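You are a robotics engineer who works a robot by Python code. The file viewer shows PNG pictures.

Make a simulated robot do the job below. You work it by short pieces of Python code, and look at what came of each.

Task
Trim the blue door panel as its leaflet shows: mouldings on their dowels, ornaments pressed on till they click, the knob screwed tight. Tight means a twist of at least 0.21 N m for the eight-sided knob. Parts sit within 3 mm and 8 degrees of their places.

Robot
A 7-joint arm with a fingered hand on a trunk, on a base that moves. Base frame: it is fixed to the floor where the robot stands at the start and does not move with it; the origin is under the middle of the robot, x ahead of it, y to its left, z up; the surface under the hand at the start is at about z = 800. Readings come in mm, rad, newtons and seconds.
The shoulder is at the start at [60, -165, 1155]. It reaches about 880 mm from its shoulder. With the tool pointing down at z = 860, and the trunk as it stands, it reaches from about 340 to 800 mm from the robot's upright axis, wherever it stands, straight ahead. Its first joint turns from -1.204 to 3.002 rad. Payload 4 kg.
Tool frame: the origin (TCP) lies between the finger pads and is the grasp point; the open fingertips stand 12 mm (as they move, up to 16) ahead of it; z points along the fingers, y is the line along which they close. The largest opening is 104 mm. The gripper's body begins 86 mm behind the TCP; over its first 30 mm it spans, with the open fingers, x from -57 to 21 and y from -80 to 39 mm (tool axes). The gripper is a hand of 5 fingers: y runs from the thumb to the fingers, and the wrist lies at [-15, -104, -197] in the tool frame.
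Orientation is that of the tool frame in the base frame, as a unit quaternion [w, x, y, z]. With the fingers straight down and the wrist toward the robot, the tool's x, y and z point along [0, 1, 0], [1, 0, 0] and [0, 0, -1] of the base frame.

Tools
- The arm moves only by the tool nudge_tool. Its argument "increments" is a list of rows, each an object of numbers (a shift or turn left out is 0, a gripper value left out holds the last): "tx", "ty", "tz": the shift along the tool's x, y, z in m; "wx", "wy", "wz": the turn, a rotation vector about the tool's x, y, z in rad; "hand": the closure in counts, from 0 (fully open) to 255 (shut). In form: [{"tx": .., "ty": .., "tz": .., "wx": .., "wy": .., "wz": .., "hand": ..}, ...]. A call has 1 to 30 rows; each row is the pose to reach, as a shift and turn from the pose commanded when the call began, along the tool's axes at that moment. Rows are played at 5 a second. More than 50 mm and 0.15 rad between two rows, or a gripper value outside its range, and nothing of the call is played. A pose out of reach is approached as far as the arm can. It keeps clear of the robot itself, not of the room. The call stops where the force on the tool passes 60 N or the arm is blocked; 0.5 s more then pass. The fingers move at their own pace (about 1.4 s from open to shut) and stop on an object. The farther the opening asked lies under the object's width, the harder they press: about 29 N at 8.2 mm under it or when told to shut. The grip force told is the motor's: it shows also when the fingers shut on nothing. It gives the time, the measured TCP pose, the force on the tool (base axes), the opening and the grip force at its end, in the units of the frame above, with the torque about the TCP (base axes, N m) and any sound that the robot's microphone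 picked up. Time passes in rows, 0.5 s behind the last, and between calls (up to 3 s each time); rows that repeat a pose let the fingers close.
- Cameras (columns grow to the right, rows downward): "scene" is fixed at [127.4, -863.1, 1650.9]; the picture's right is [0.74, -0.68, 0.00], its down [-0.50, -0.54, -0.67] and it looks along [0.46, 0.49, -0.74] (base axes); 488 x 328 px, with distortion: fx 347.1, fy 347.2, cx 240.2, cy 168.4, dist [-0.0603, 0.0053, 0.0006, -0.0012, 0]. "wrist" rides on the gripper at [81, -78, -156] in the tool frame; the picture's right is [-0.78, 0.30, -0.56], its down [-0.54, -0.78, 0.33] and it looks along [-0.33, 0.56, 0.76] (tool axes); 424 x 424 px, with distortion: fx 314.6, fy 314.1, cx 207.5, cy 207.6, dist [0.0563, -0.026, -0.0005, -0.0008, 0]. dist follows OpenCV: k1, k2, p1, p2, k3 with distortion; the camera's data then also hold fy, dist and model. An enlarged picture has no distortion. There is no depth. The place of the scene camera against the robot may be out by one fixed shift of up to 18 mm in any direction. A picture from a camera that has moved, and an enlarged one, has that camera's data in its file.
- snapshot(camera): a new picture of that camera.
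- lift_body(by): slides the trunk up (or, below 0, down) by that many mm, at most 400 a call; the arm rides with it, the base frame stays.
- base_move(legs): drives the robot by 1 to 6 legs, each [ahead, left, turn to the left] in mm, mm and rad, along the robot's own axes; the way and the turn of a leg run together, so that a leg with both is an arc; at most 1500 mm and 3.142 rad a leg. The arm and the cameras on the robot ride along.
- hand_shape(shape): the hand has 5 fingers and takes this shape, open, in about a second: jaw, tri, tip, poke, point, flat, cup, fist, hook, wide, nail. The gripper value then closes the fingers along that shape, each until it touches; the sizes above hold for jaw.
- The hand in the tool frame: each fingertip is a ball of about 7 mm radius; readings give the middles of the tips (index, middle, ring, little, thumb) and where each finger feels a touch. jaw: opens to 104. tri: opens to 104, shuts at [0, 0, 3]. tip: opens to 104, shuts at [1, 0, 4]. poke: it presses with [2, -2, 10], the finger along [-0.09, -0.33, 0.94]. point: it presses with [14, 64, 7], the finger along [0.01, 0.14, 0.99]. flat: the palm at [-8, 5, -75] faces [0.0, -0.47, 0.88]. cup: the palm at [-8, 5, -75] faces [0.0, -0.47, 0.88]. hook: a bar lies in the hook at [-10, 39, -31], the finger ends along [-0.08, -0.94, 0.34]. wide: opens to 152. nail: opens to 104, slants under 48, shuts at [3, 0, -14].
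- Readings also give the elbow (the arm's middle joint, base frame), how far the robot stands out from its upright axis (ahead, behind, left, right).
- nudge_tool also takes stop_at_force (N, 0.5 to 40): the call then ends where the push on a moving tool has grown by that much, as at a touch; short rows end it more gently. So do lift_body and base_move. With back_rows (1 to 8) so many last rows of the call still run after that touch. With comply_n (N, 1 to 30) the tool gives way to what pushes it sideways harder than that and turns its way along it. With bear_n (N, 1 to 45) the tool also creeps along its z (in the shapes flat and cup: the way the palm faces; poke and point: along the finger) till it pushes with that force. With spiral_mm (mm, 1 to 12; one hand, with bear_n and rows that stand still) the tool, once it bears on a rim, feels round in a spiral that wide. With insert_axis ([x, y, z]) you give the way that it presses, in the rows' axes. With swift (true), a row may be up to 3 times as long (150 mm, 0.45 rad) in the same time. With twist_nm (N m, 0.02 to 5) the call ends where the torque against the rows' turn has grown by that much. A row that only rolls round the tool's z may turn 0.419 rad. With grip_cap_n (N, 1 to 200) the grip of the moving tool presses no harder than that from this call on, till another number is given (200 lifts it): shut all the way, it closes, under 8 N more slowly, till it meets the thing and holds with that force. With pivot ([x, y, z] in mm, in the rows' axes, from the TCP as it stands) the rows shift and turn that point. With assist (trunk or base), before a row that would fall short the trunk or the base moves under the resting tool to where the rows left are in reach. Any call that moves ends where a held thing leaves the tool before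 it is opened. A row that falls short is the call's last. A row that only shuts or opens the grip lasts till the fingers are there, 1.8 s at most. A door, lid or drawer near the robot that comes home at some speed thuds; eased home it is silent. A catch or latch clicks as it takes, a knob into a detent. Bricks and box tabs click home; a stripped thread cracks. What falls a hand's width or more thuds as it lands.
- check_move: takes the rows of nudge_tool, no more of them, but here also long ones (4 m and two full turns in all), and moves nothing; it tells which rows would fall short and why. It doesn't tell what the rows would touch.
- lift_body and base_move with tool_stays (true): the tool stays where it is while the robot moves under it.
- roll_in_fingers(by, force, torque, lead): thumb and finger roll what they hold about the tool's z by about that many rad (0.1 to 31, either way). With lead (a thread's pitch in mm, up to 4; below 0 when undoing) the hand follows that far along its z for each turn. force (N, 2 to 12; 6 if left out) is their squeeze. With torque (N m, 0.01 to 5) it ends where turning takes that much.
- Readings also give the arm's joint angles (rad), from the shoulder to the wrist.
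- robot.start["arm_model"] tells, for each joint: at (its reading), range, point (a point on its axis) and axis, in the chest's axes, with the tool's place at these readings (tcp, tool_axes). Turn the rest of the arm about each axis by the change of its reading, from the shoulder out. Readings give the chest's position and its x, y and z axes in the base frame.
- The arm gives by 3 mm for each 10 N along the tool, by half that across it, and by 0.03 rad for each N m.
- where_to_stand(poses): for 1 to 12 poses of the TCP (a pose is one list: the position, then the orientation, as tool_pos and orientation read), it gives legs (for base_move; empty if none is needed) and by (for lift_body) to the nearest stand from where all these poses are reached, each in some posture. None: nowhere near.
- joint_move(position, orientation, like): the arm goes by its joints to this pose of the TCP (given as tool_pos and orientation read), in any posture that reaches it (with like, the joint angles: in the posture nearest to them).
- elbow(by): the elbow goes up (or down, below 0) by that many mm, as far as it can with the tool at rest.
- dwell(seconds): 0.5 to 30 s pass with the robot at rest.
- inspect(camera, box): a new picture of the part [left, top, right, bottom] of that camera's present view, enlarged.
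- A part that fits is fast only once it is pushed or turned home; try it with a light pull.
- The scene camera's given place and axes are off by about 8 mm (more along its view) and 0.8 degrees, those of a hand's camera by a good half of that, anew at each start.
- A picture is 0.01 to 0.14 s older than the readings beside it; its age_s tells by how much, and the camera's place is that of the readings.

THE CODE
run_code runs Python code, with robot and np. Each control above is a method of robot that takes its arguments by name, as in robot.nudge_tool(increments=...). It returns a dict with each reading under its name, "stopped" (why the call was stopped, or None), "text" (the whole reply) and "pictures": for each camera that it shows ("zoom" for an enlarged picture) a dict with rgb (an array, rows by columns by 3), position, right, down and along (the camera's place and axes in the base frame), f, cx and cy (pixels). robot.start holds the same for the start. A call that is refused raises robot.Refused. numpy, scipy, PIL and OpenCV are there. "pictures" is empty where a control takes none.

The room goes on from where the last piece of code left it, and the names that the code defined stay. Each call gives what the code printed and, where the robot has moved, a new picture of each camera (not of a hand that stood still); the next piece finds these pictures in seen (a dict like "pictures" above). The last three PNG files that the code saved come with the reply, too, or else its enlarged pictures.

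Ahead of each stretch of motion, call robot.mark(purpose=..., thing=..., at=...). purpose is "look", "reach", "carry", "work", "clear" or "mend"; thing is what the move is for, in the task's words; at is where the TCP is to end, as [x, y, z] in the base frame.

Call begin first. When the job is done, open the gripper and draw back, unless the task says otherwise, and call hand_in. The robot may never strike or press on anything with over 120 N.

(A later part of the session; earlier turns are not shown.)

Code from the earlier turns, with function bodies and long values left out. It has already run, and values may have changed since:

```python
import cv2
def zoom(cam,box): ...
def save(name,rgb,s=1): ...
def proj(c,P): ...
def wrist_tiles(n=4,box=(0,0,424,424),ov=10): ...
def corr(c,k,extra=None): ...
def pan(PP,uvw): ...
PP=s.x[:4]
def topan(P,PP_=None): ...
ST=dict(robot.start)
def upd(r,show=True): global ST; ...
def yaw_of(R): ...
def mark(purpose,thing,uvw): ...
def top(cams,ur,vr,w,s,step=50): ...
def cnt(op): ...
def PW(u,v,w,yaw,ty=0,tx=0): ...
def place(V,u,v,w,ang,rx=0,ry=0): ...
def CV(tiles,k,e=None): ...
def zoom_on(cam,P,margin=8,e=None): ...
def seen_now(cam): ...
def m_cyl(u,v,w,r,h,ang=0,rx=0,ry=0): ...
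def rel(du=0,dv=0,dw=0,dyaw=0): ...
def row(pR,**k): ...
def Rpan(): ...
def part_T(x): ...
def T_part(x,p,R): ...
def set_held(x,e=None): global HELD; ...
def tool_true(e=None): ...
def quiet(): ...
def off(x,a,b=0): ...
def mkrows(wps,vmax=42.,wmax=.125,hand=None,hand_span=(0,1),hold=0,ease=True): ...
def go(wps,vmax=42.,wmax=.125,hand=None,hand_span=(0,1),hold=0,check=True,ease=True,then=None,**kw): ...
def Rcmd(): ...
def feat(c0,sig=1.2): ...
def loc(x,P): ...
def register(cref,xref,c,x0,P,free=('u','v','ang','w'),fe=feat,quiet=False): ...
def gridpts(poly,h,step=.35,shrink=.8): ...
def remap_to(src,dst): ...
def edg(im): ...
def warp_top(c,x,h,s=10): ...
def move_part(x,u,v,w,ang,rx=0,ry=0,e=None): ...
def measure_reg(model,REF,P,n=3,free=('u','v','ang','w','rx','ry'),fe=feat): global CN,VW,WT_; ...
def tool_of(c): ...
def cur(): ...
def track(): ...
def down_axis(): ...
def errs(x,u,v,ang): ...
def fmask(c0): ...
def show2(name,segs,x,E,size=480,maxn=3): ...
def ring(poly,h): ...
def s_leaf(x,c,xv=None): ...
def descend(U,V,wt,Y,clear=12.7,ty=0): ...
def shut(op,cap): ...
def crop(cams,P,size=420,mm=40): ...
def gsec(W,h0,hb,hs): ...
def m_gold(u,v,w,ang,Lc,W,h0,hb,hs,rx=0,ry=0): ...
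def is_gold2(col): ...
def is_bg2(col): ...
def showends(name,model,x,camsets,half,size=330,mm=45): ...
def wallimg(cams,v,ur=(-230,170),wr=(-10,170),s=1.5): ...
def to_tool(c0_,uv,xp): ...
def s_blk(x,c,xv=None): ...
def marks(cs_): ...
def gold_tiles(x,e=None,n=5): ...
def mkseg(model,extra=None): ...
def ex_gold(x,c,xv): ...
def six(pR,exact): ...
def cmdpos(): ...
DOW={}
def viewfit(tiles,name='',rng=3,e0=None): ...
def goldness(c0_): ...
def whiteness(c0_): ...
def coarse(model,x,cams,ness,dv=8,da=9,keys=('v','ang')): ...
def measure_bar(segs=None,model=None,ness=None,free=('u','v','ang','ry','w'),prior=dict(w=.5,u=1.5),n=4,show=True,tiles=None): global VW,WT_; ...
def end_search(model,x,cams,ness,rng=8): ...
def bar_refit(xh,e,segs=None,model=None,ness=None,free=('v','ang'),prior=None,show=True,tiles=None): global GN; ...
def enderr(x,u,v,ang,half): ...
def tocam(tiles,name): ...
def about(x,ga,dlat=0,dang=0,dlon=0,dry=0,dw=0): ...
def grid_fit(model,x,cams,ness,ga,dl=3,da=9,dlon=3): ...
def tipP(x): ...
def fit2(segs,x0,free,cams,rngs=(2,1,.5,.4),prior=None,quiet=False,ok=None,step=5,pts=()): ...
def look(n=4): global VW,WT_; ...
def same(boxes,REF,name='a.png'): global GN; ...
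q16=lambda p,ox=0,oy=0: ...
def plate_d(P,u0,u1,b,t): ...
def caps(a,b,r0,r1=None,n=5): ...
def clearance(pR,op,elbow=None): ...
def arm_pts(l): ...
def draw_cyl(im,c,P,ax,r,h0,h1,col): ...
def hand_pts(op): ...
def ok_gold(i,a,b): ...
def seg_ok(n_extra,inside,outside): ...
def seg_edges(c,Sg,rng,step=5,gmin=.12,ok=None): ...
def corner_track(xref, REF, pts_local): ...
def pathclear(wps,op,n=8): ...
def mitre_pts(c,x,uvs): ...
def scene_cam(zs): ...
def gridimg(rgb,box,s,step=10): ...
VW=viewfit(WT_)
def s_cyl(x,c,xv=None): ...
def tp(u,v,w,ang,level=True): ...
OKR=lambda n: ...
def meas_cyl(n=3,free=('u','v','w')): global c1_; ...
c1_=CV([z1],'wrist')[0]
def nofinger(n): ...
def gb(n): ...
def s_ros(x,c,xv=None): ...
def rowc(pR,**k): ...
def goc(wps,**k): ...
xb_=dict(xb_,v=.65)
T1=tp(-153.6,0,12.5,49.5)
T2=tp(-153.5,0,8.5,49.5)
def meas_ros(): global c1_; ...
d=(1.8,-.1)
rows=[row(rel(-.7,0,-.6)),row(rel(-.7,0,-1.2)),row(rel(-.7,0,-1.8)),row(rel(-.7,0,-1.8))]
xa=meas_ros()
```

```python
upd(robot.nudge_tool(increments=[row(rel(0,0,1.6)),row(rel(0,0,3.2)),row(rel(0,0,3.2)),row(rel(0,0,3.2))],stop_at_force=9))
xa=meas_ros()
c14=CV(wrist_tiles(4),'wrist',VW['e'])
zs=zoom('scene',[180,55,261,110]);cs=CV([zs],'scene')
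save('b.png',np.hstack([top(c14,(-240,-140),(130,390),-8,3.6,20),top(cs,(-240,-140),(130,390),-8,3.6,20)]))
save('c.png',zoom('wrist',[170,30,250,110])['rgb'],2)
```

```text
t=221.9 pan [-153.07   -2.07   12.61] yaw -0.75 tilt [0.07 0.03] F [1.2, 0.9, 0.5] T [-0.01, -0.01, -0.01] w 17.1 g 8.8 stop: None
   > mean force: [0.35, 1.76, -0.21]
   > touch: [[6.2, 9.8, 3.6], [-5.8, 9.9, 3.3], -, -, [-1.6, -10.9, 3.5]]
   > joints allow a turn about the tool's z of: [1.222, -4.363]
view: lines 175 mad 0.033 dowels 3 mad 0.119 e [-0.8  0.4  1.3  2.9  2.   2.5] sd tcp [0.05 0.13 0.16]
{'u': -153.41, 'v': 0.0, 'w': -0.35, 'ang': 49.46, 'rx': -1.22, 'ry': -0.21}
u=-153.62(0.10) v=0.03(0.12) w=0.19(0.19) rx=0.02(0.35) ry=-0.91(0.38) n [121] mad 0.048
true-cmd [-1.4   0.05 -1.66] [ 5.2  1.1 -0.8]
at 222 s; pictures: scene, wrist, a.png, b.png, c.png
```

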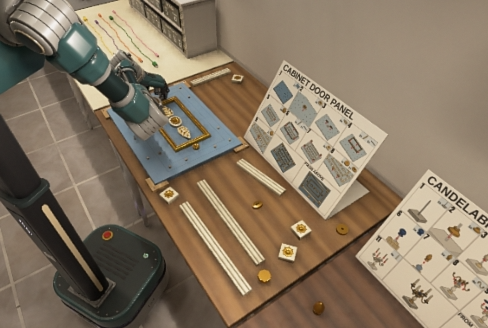

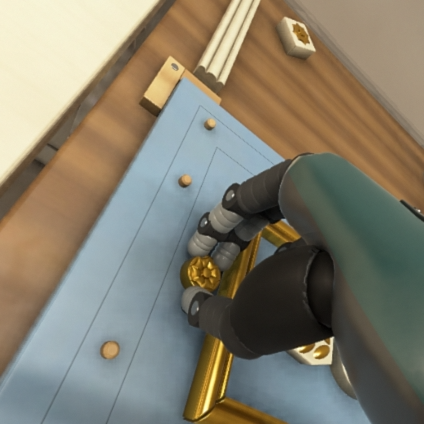

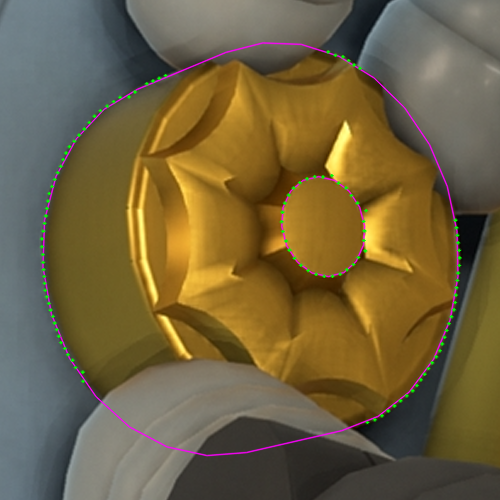

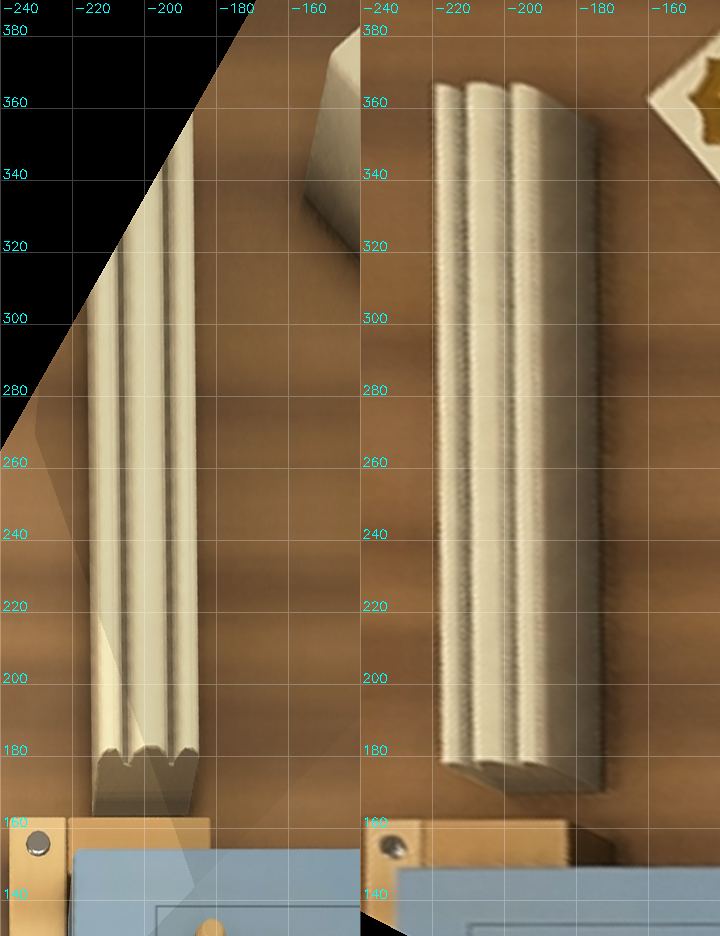

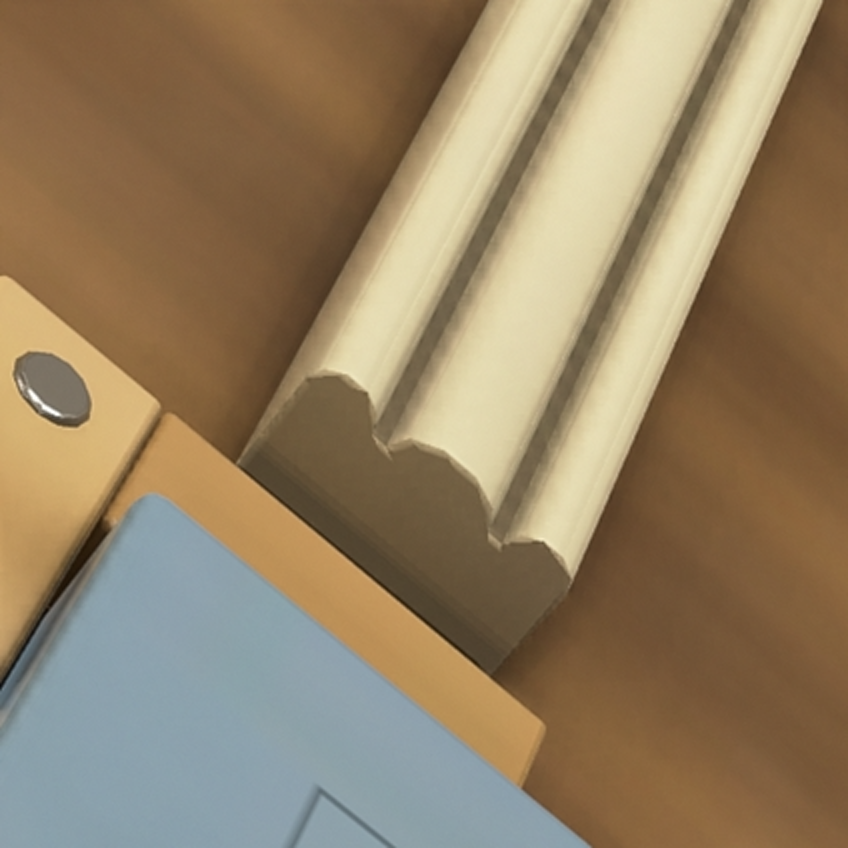

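```python
upd(robot.nudge_tool(increments=[row(rel(0,0,1.5))]*3,stop_at_force=7))
def wsec(W,h0,hb,hc):
    t=np.radians(np.arange(0,91,30));a=.135*W;b=.2*W;t2=np.radians(np.arange(60,121,30))
    R_=np.c_[W/2-a+a*np.cos(t),h0+hb*np.sin(t)]
    return np.vstack([[(-W/2,0),(W/2,0)],R_,R_*[-1,1],np.c_[b*np.cos(t2),h0+hc*np.sin(t2)]])
def m_wh(u,v,w,ang,L,W,h0,hb,hc,rx=0,ry=0):
    S=wsec(W,h0,hb,hc);return place(np.vstack([np.c_[np.full(len(S),s*L/2),S] for s in(-1,1)]),u,v,w,ang,rx,ry)
def ex_wh(x,c,xv):
    p,R=part_T(xv);o=R.T@(c['position']-p);y=np.sign(o[1])*x['W']/2;L=x['L']/2
    return loc(x,np.array([[[s*L,y,.8],[s*L,y,x['h0']-.8]] for s in(-1,1)]))
s_wh=mkseg(m_wh,ex_wh)
x0=dict(u=-199.5,v=268,w=-18.2,ang=90.3,L=188.4,W=28,h0=12.5,hb=3.,hc=3.6)
xw,E=fit2(s_wh,x0,['u','v','ang'],c14+cs,rngs=(3,2,1))
xw,E=fit2(s_wh,xw,['u','v','ang','L','W','h0','hb','hc','w'],c14+cs,rngs=(1.5,1,.6),prior=dict(w=.3,hb=.5,hc=.5))
show2('a.png',s_wh,xw,E,size=460)
show2('b.png',s_wh,xw,[e_ for e_ in E if e_[0] is cs[0]],size=900)
```

```text
t=222.9 pan [-153.05   -2.39   12.93] yaw -0.66 tilt [ 0.1  -0.08] F [-0.5, 3.5, -2.8] T [0.03, 0.04, 0.0] w 17.9 g 12.4 stop: None
   > mean force: [0.06, 2.84, -2.53]
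   > touch: [[6.6, 10.9, 3.3], [-6.6, 10.2, 2.9], -, -, [0.1, -9.8, 2.8]]
   > joints allow a turn about the tool's z of: [1.222, -4.363]
u=-200.09(0.02) v=270.83(0.04) ang=90.54(0.02) n [64, 113, 108] mad 0.183
u=-200.24(0.03) v=268.93(0.07) ang=90.56(0.01) L=187.73(0.13) W=27.81(0.06) h0=11.38(0.20) hb=1.80(0.33) hc=3.29(0.48) w=-17.00(0.05) n [63, 117, 108] mad 0.026
at 223 s; pictures: scene, wrist, a.png, b.png
```

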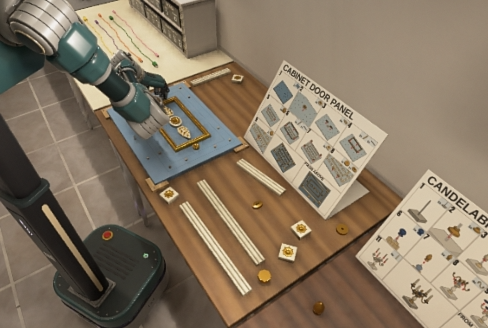

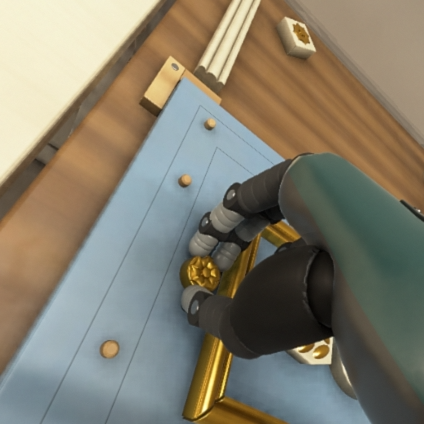

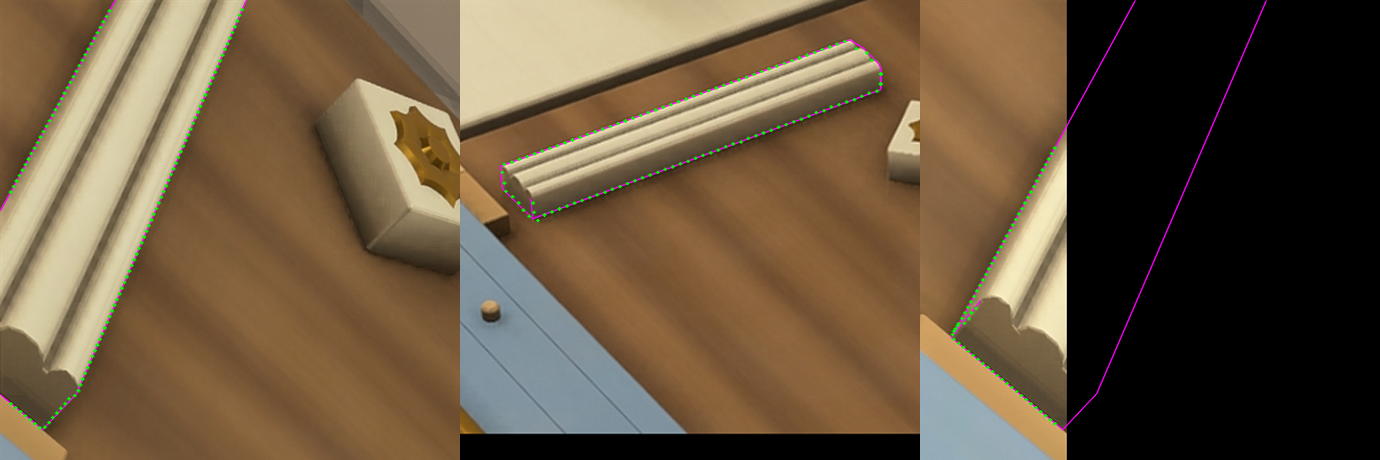

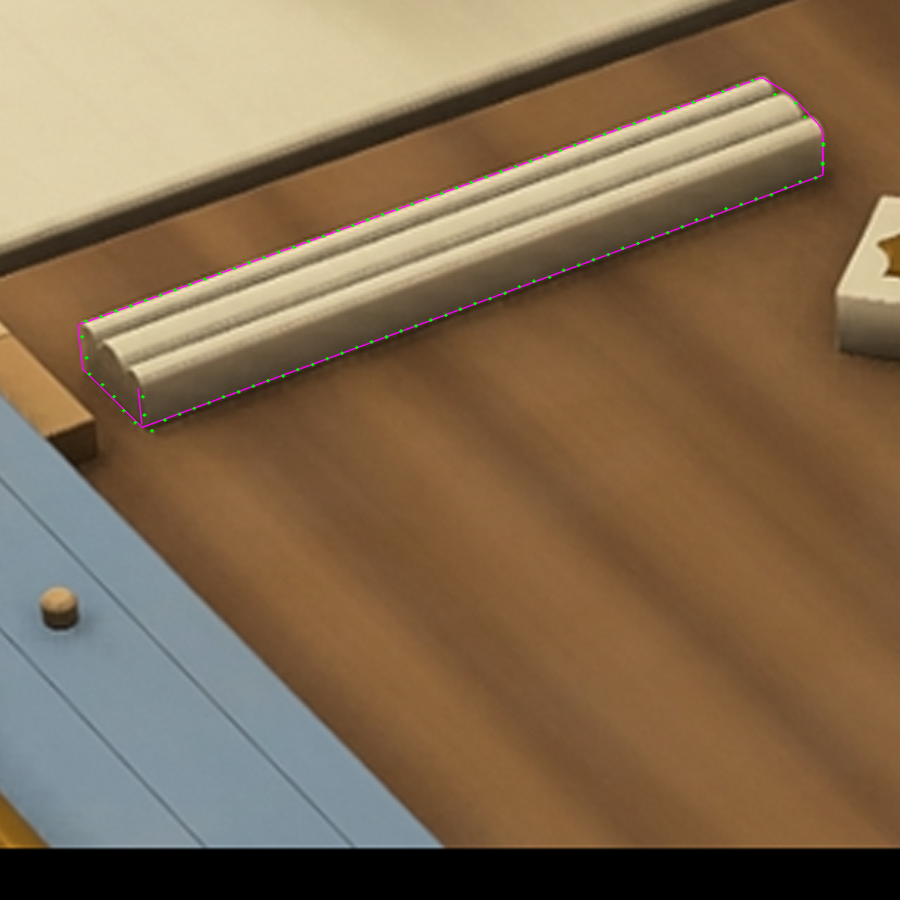

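```python
WH=dict(W=28.0,h0=12.3,hb=2.2,hc=3.3);XWF=dict(xw,**WH,w=-18.2,L=188.2)
Ts=[zoom('scene',b) for b in ([215,145,305,205],[185,170,275,230],[215,215,305,275],[165,190,255,250],[190,245,280,305])]
cs=CV(Ts,'scene');out=[]
for x0 in (dict(u=376,v=107,ang=11,L=188.2),dict(u=451,v=-62,ang=0,L=328.6),dict(u=497,v=-143,ang=0.5,L=328.6)):
    x,E=fit2(s_wh,dict(x0,w=-18.2,**WH),['u','v','ang'],cs,rngs=(6,4,2,1),quiet=True)
    x,E=fit2(s_wh,x,['u','v','ang','L'],cs,rngs=(2,1,.7));out.append(x)
im=top(cs,(260,690),(-180,170),-6,2.4,50)
for x in out:
    Q=topan(loc(x,np.array([[a*x['L']/2,b*14,12.2] for a,b in((1,1),(-1,1),(-1,-1),(1,-1))])));cv2.polylines(im,[(np.c_[(Q[:,0]-260)*2.4,(170-Q[:,1])*2.4]*16).astype(np.int32)],True,(255,0,255),1,cv2.LINE_AA,4)
save('a.png',im)
XWN,XL1,XL2=out
c=corr(seen_now('wrist'),'wrist');p,R=cur()
for a in (62,100,126,164): print(a,proj(c,p+np.array([[a,-14,12],[a,14,-2]])@R.T).round())
```

```text
u=372.23(0.05) v=110.66(0.02) ang=11.74(0.02) L=187.22(0.11) n [138, 58] mad 0.061
u=450.69(0.05) v=-63.00(0.01) ang=-0.99(0.01) L=327.23(0.11) n [12, 137, 139, 148, 59] mad 0.058
u=497.26(0.05) v=-143.79(0.01) ang=0.71(0.01) L=326.78(0.11) n [52, 63, 129, 138] mad 0.044
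62 [[ 93. 249.]
 [126. 199.]]
100 [[ 21. 210.]
 [ 60. 157.]]
126 [[-36. 180.]
 [  7. 124.]]
164 [[-133.  127.]
 [ -83.   68.]]
at 223 s; pictures: a.png
```

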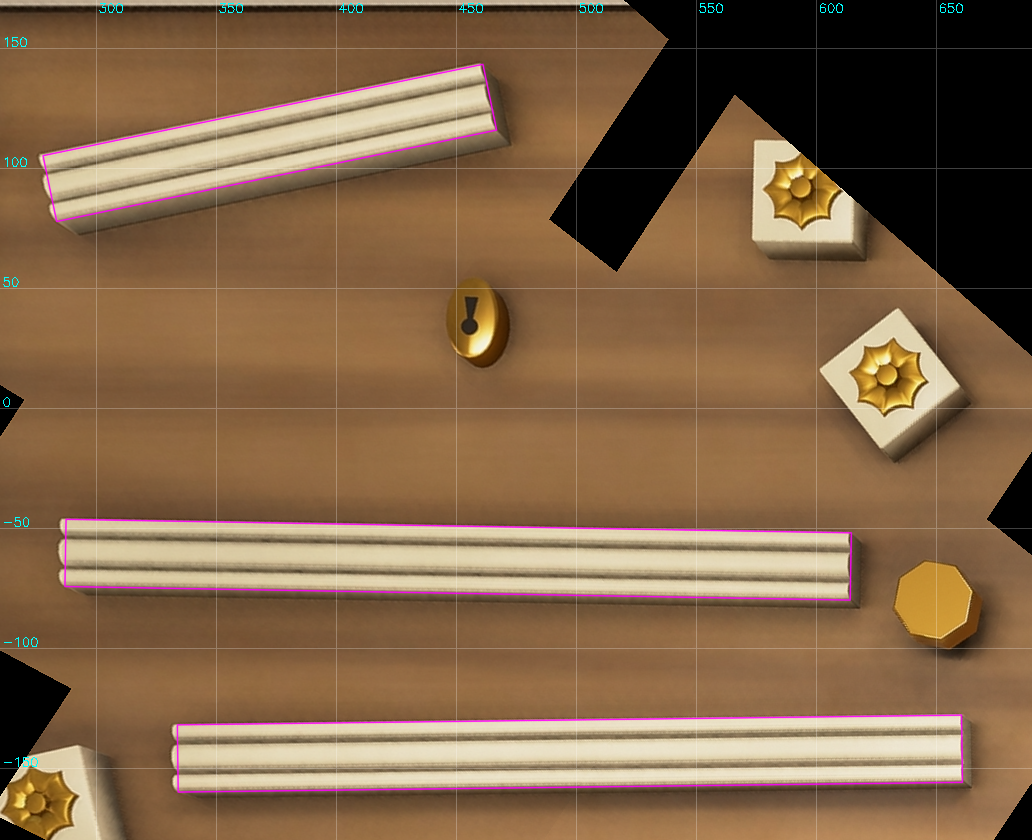

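```python
XWN.update(L=187.4);U,V=off(XWN,-32);Y=XWN['ang']
mark('clear','small gold rosette',[-153,0,40])
upd(robot.nudge_tool(increments=[row(rel(-.5,0,-1),hand=cnt(30))]*2))
wps=[rel(0,0,12),PW(-140,5,46,0),PW(120,65,56,6),PW(U,V,24,Y)]
pathclear(wps,40);print(clearance(PW(U,V,-6,Y),40));go(wps+[PW(U,V,-6,Y)],check='only')
mark('reach','white moulding',[U,V,-6])
go(wps,hand=cnt(42),hand_span=(.4,1),hold=1);print(ST['joint angles'],topan(np.array(ST['elbow'])),ST['fingertips'])
WT_=wrist_tiles(3);c15=CV(WT_,'wrist')
x,E=fit2(s_wh,XWN,['u','v','ang','W','h0','hb','hc'],c15,rngs=(3,1.5,.8,.5),prior=dict(hb=.5,hc=.5));show2('a.png',s_wh,x,E)
```

```text
t=224.5 pan [-152.85   -2.45   12.49] yaw -0.73 tilt [0.07 0.01] F [-0.2, 0.2, -0.1] T [0.02, 0.01, -0.01] w 30.9 g 0.0 stop: None
   > joints allow a turn about the tool's z of: [1.222, -4.363]
[array([335., 851., 383.]), array([331., 841., 375.]), array([108., 578., 314.]), array([ 41., 354., 275.])]
[ 25.878 350.752 275.088]
16 every row is in reach
t=228.7 pan [341.07 102.81  24.14] yaw 11.40 tilt [0.14 0.12] F [-0.1, -0.3, -0.4] T [-0.01, -0.04, 0.02] w 41.7 g 0.1 stop: None
   > joints allow a turn about the tool's z of: [2.967, 0.0]
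[-0.356, 1.541, -0.679, 1.653, -0.323, -0.298, 2.122] [ 464.2   -137.165  497.683] [[9.0, 27.8, 3.1], [-8.9, 27.9, 4.1], [-24.6, -7.2, -54.9], [-36.2, -7.9, -62.1], [0.9, -28.8, 3.5]]
u=373.69(0.04) v=111.71(0.05) ang=11.71(0.02) W=27.92(0.10) h0=11.40(0.35) hb=2.28(0.37) hc=2.95(0.35) n [77, 55, 19, 50, 32] mad 0.021
at 229 s; pictures: scene, wrist, a.png
```

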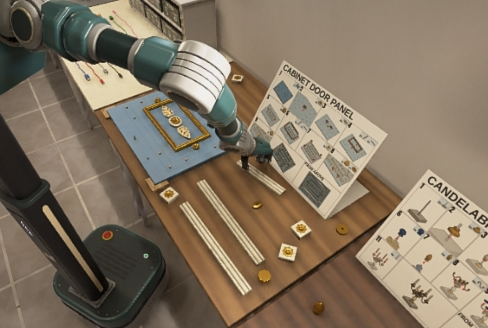

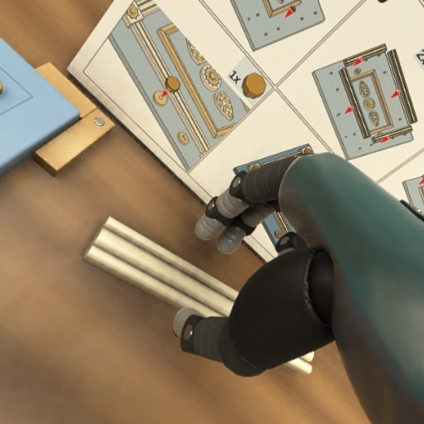

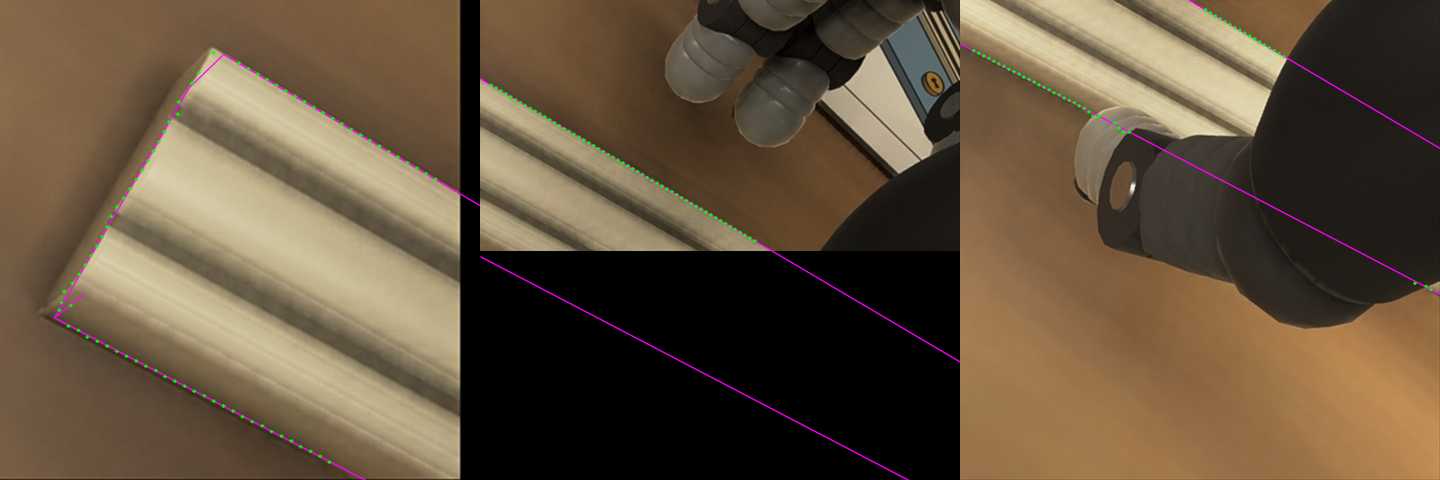

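```python
carry=[PW(U,V,-6,Y),PW(U-5,V-3,30,Y+2),PW(270,30,48,50),PW(185.4,-32,30,90),PW(185.4,-32,12,90)]
go(carry,check='only')
save('a.png',zoom('wrist',[290,20,424,170])['rgb'],2)
save('b.png',zoom('wrist',[100,10,270,180])['rgb'],2)
save('c.png',zoom('wrist',[270,325,345,400])['rgb'],1)
```

```text
15 every row is in reach
at 229 s; pictures: scene, wrist, a.png, b.png, c.png
```

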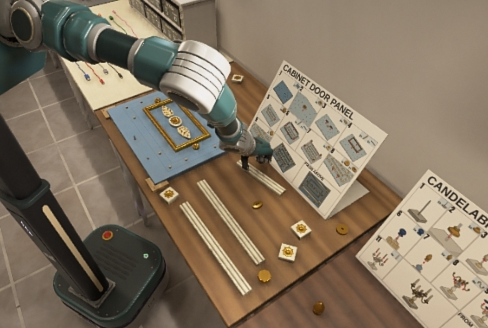

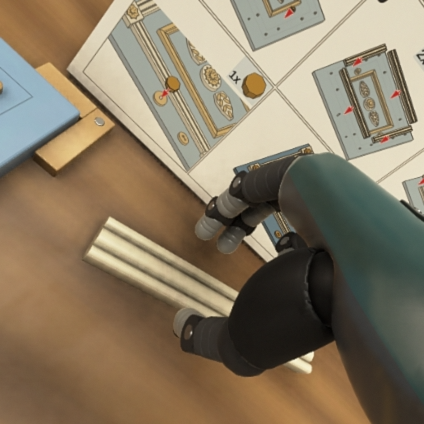

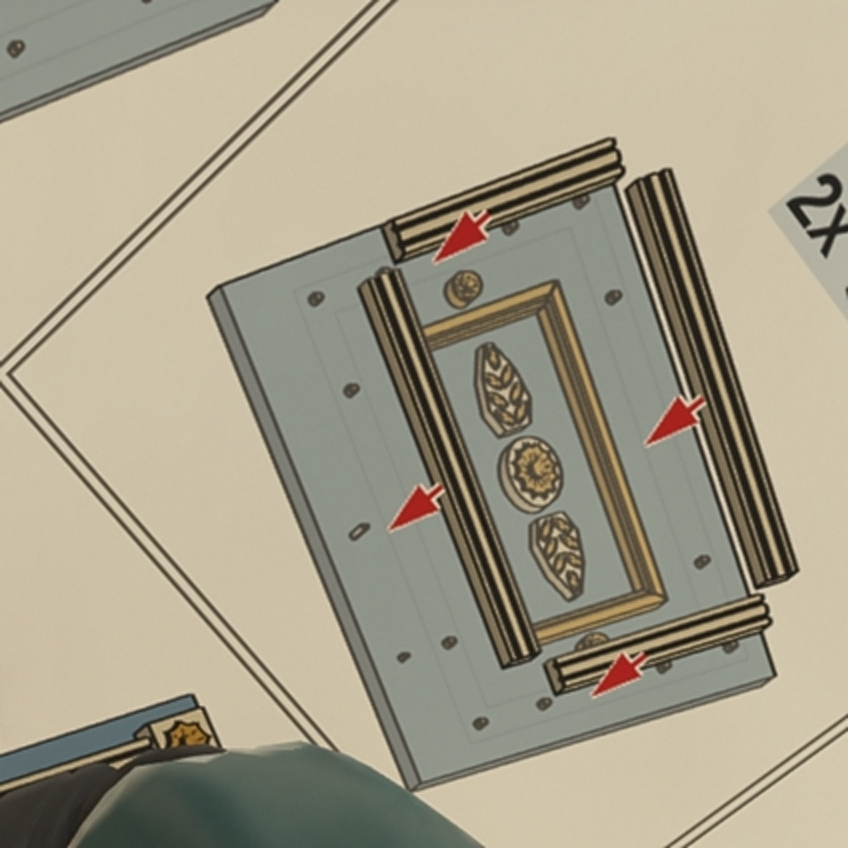

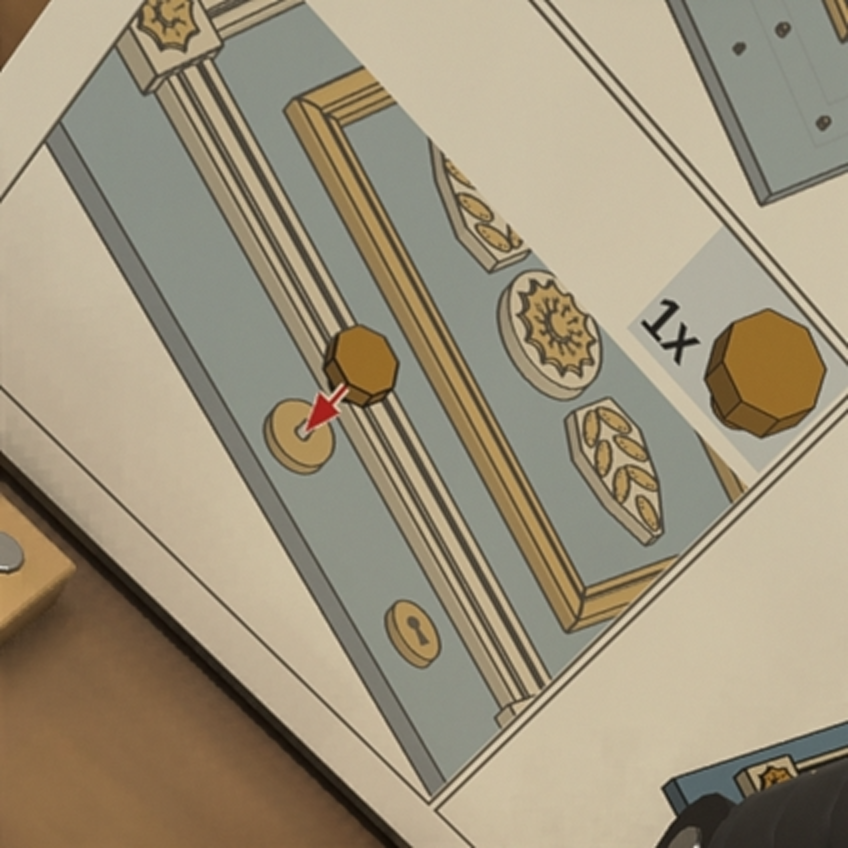

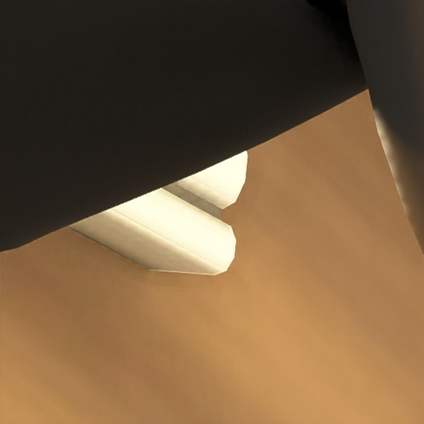

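```python
XWN.update(u=372.4,v=111.3,ang=11.72);U,V=off(XWN,-32);Y=XWN['ang']
goc([PW(U,V,w_,Y) for w_ in (18,11,4,-1,-4,-5.6,-5.6)],stop_at_force=2.5)
shut(16,14);print(ST['fingertips'])
def wh_tiles(x,e=None,aa=(-1,-.6,-.2,.2,.6,1)):
    o=[]
    for a in aa:
        P=loc(x,np.array([[a*x['L']/2+d,y,h] for d in(-14,14) for y in(-15,15) for h in(0,15)]));uv=proj(corr(seen_now('wrist'),'wrist',e),P)
        if (uv.max(0)>10).all() and (uv.min(0)<414).all(): o.append(zoom_on('wrist',P,e=e,margin=4))
    return o
GN=CV(wh_tiles(XWN),'wrist')
x,E=fit2(s_wh,dict(XWN,h0=11.5),['u','v','w','ang'],GN,rngs=(2,1,.6,.4));show2('a.png',s_wh,x,E)
save('b.png',np.hstack([g['rgb'] for g in GN[:3]]))
p,R=cur();print((R.T@(pan(PP,[x['u'],x['v'],x['w']])-p)).round(2))
```

```text
t=230.4 pan [340.1  105.24  -5.37] yaw 11.87 tilt [0.29 0.05] F [0.5, -0.6, -0.3] T [0.0, 0.02, -0.03] w 41.7 g 0.0 stop: None
   > joints allow a turn about the tool's z of: [3.665, -5.411]
t=231.9 pan [340.17 105.23  -5.24] yaw 11.86 tilt [0.27 0.06] F [0.0, -0.7, 0.2] T [0.04, 0.02, -0.03] w 23.8 g 14.1 stop: None
   > mean force: [0.02, 0.03, -0.08]
   > touch: [[7.6, 14.6, 3.6], [-8.1, 14.4, 2.6], -, -, [0.1, -13.6, 3.5]]
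   > joints allow a turn about the tool's z of: [3.665, -5.411]
[[8.1, 19.7, 4.3], [-8.5, 19.2, 4.0], [-24.7, -6.5, -62.5], [-35.7, -6.9, -68.7], [-1.0, -19.6, 3.2]]
u=372.81(0.03) v=113.67(0.04) w=-18.73(0.10) ang=11.25(0.02) n [107, 124, 54, 2, 15, 27] mad 0.094
[-33.74   1.54  13.33]
at 232 s; pictures: scene, wrist, a.png, b.png
```

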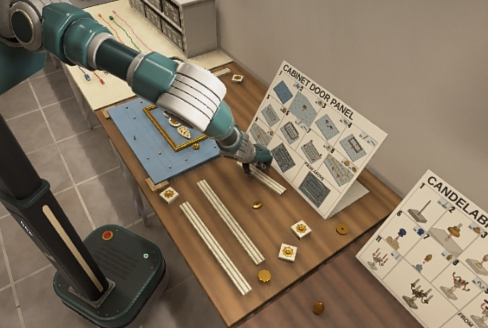

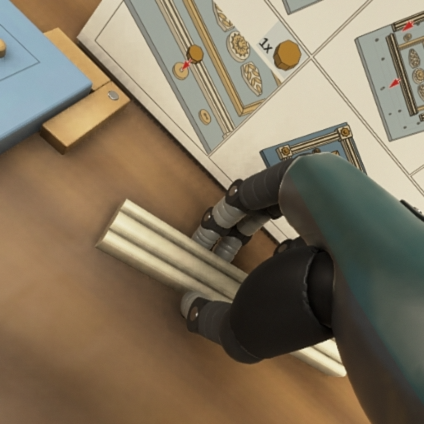

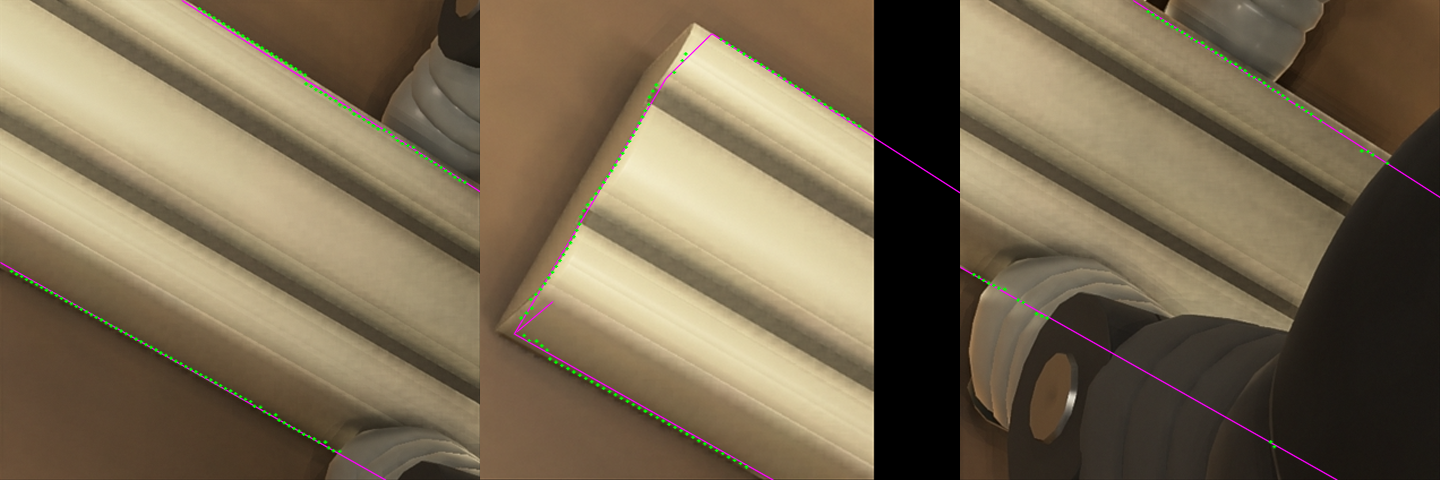

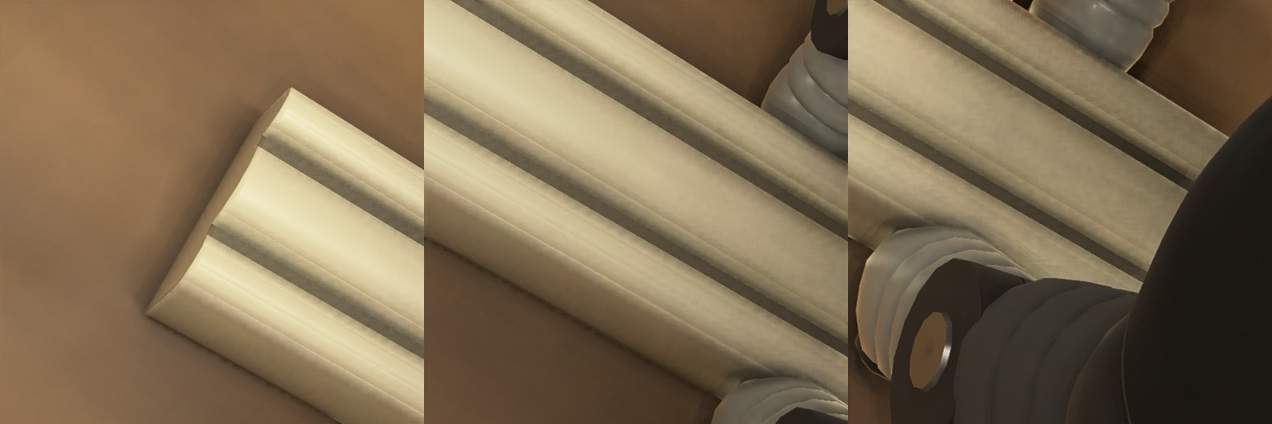

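```python
WH.update(h0=11.8)
x0=T_part(dict(XWN,**WH),p+R@np.array([-32.6,.5,12.7]),Rpan());x0.update(rx=0,ry=0,ang=11.5);set_held(x0)
wps=[rel(0,0,14),PW(332,92,30,14),PW(275,22,46,46),PW(203,-24,42,84),tp(185.38,0,18,90)]
go(wps,check='only')
mark('carry','white moulding',[185.4,-32,13])
go(wps,hold=1);print(ST['joint angles'],topan(np.array(ST['elbow'])))
def wb(n):
    def f(i,a,b):
        wa=a[0]-a[2]>6 and a[1]>.8*a[0];wb_=b[0]-b[2]>6 and b[1]>.8*b[0];ba=a[2]-a[0]>3;bb=b[2]-b[0]>3
        return (wa and bb) or (wb_ and ba)
    return f
def meas_wh(free=('u','v','w','ang','rx','ry'),scene=True,rngs=(2,1,.6,.4),prior=None,aa=(-1,-.6,-.2,.2,.6,1)):
    global GN,cs
    xh=look(4);GN=CV(wh_tiles(xh,VW['e'],aa),'wrist',VW['e']);cams=list(GN)
    if scene:
        zs=zoom_on('scene',m_wh(**xh),margin=6);cs=scene_cam(zs);cams.append(cs)
    x,E=fit2(s_wh,xh,list(free),cams,rngs=rngs,ok=wb,prior=prior or dict(w=.7,rx=1,ry=.5))
    show2('a.png',s_wh,x,[e_ for e_ in E if not scene or e_[0] is not cs],size=440)
    if scene and any(e_[0] is cs for e_ in E): show2('b.png',s_wh,x,[e_ for e_ in E if e_[0] is cs],size=800)
    track();return x
xa=meas_wh()
```

```text
in hand [-32.6   0.5  12.7] [ -0.05  -0.27 179.64]
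14 every row is in reach
t=237.4 pan [184.71 -31.89  31.3 ] yaw 90.31 tilt [ 0.14 -0.13] F [0.0, -0.2, 0.0] T [-0.01, 0.02, 0.0] w 22.6 g 13.9 stop: None
   > touch: [[9.7, 14.5, 4.0], [-9.0, 14.1, 2.5], -, -, [0.4, -13.2, 3.4]]
   > joints allow a turn about the tool's z of: [1.745, -2.793]
[-0.634, 1.018, 0.073, 1.859, 1.571, -0.819, -1.218] [ 462.219 -245.915  368.283]
view: lines 458 mad 0.055 dowels 2 mad 0.078 e [-0.1  0.2  0.1 -2.1 -0.8 -0.8] sd tcp [0.05 0.04 0.12]
{'u': 184.61, 'v': 0.84, 'w': 18.25, 'ang': 89.94, 'rx': -0.32, 'ry': -0.16}
scene lines 44 mad 0.020 [-0.046 -0.04  -0.038 -0.011  0.017  0.327]
u=184.11(0.04) v=-1.07(0.03) w=18.22(0.07) ang=89.73(0.02) rx=0.70(0.26) ry=2.08(0.05) n [118, 103, 12, 41, 66, 71] mad 0.018
true-cmd [-0.67  0.78 -0.11] [-2. -4. -1.]
at 237 s; pictures: scene, wrist, a.png, b.png
```

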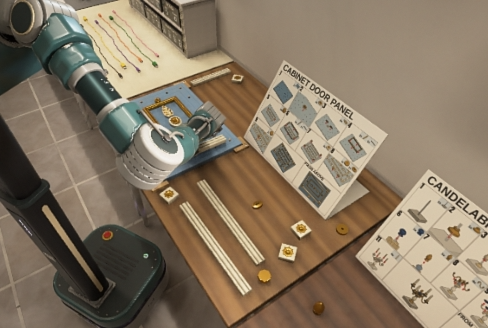

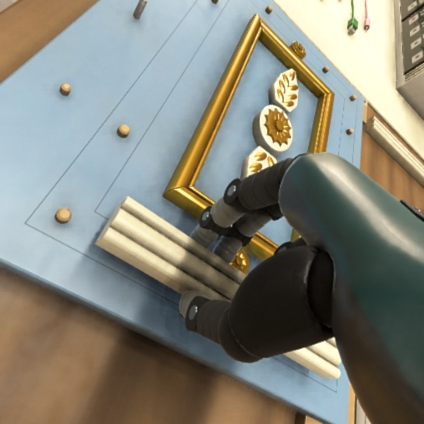

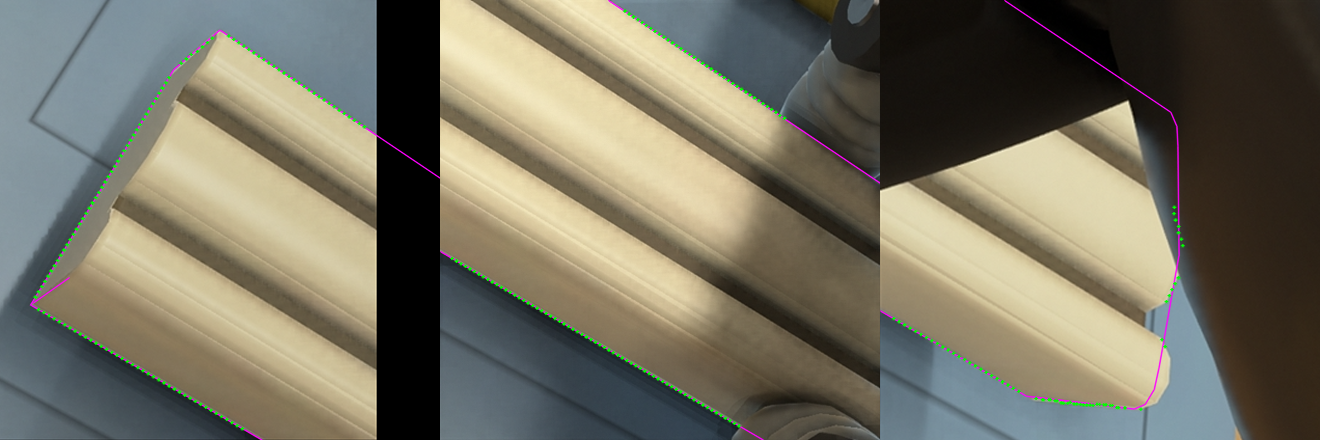

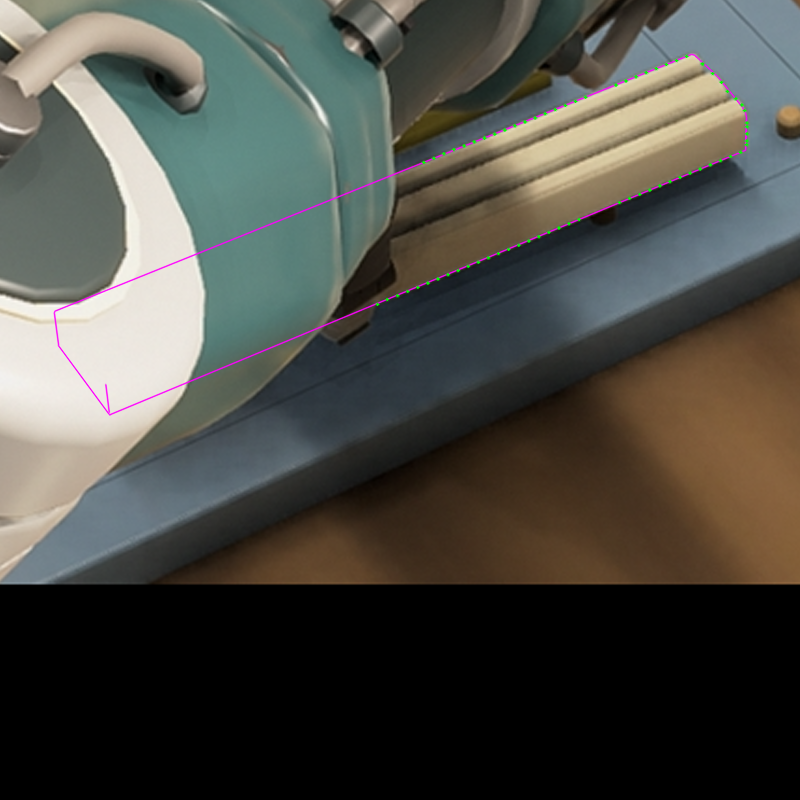

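```python
c16=CV(WT_,'wrist',VW['e'])
xb_,E=fit2(s_wh,xa,['u','v','w','ang','rx','ry','L','W','h0','hb','hc'],GN+[cs],rngs=(.8,.5,.4),ok=wb,prior=dict(hb=.4,hc=.4))
WH.update({k:xb_[k] for k in('W','h0','hb','hc')});xa=xb_;set_held(xa,VW['e'])
for k in('ws1-1','ws11'): DOW.pop(k,None)
def corr_t(pR,k=.5):
    d=tool_true(VW['e'])[0]-cmdpos();return (pR[0]-k*d,pR[1])
T1=corr_t(tp(185.38,0,13,90,False));T2=corr_t(tp(185.38,0,8.7,90,False))
goc([T1,T2,T2],stop_at_force=3)
xa=meas_wh(rngs=(1,.6,.4))
```

```text
u=183.79(0.08) v=-0.88(0.05) w=17.79(0.14) ang=89.64(0.04) rx=0.24(0.38) ry=1.80(0.09) L=187.57(0.09) W=28.42(0.11) h0=11.41(0.26) hb=2.25(0.33) hc=2.88(0.24) n [118, 104, 12, 42, 64, 70] mad 0.009
in hand [-30.89   1.33  13.16] [  0.51   1.69 179.35]
t=238.3 pan [188.02 -31.96  21.02] yaw 90.73 tilt [-1.59 -0.5 ] F [-0.1, -0.6, 0.5] T [0.0, -0.01, -0.01] w 22.6 g 13.9 stop: None
   > touch: [[10.4, 13.5, 5.0], [-9.2, 14.9, 3.3], -, -, [0.3, -14.1, 3.5]]
   > joints allow a turn about the tool's z of: [1.571, -2.793]
view: lines 414 mad 0.060 dowels 2 mad 0.089 e [ 0.4  0.5  1.1 -0.3  1.4 -1.6] sd tcp [0.05 0.03 0.08]
{'u': 185.98, 'v': 0.53, 'w': 8.19, 'ang': 90.11, 'rx': 0.03, 'ry': -0.02}
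scene lines 35 mad 0.020 [-0.064 -0.067  0.014 -0.035 -0.014  0.425]
u=186.30(0.04) v=0.15(0.08) w=8.66(0.07) ang=90.03(0.02) rx=-1.62(0.31) ry=-0.25(0.05) n [66, 107, 20, 38, 70, 69] mad 0.020
true-cmd [ 0.27  0.85 -0.56] [0.3 0.5 1.9]
at 238 s; pictures: scene, wrist, a.png, b.png
```

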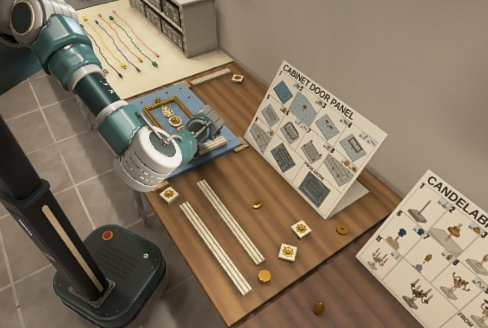

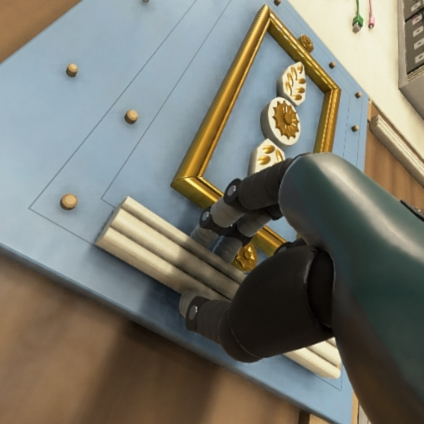

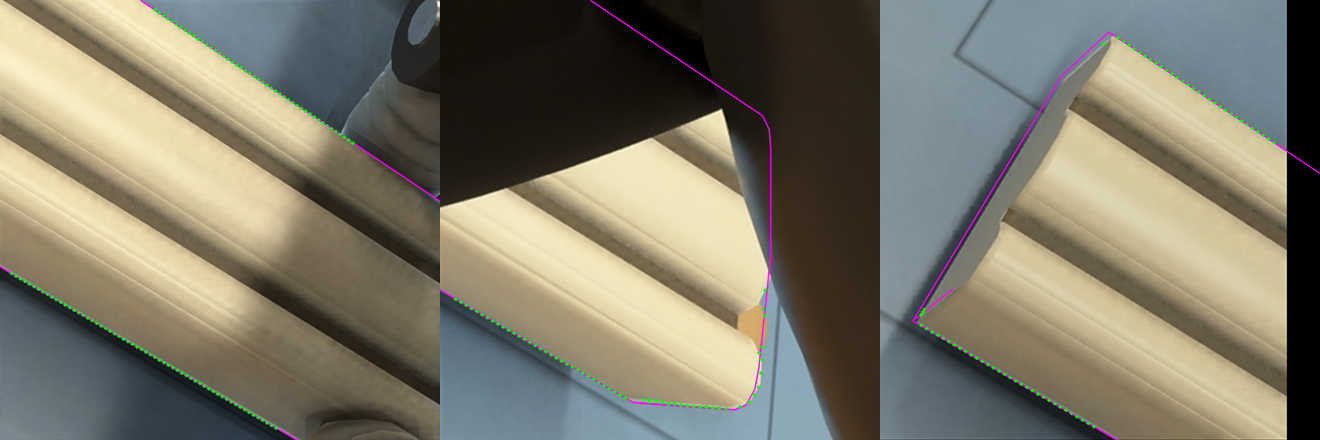

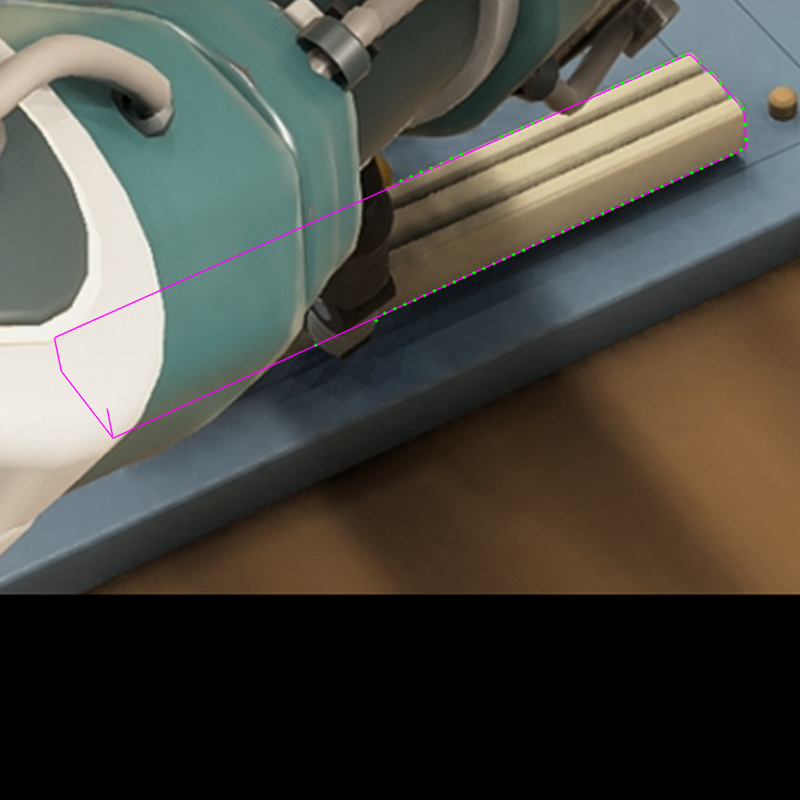

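```python
def lower(d,depth,first=0,f=5,step=1.8,dyaw=0):
    n=int(np.ceil((depth-first)/step));rows=[row(rel(*d,-first,dyaw))]+[row(rel(*d,-(first+(depth-first)*(i+1)/n),dyaw)) for i in range(n)]
    return upd(robot.nudge_tool(increments=rows,stop_at_force=f))
lower((-.7,-.5),9.5,first=.8)
xa=meas_wh(rngs=(1,.6,.4))
```

```text
t=239.8 pan [186.48 -31.13  13.57] yaw 90.68 tilt [-1.69 -0.42] F [-0.6, 1.2, 0.4] T [0.0, -0.03, -0.02] w 23.4 g 13.5 stop: None
   > touch: [[8.8, 14.0, 4.1], [-9.4, 13.6, 3.3], -, -, [-0.2, -13.8, 2.7]]
   > joints allow a turn about the tool's z of: [1.571, -2.793]
view: lines 382 mad 0.046 dowels 2 mad 0.074 e [-1.3  0.5  0.7 -0.3 -1.6 -1. ] sd tcp [0.06 0.03 0.1 ]
{'u': 185.43, 'v': -0.53, 'w': -0.3, 'ang': 90.1, 'rx': 0.03, 'ry': 0.04}
scene lines 34 mad 0.021 [-0.052  0.042 -0.018  0.027  0.001  0.108]
u=185.05(0.04) v=-0.07(0.09) w=-0.41(0.08) ang=90.02(0.03) rx=2.17(0.34) ry=-0.07(0.06) n [51, 104, 25, 37, 64, 64] mad 0.040
true-cmd [0.71 0.35 0.37] [-1.   0.2  1.7]
at 240 s; pictures: scene, wrist, a.png, b.png
```

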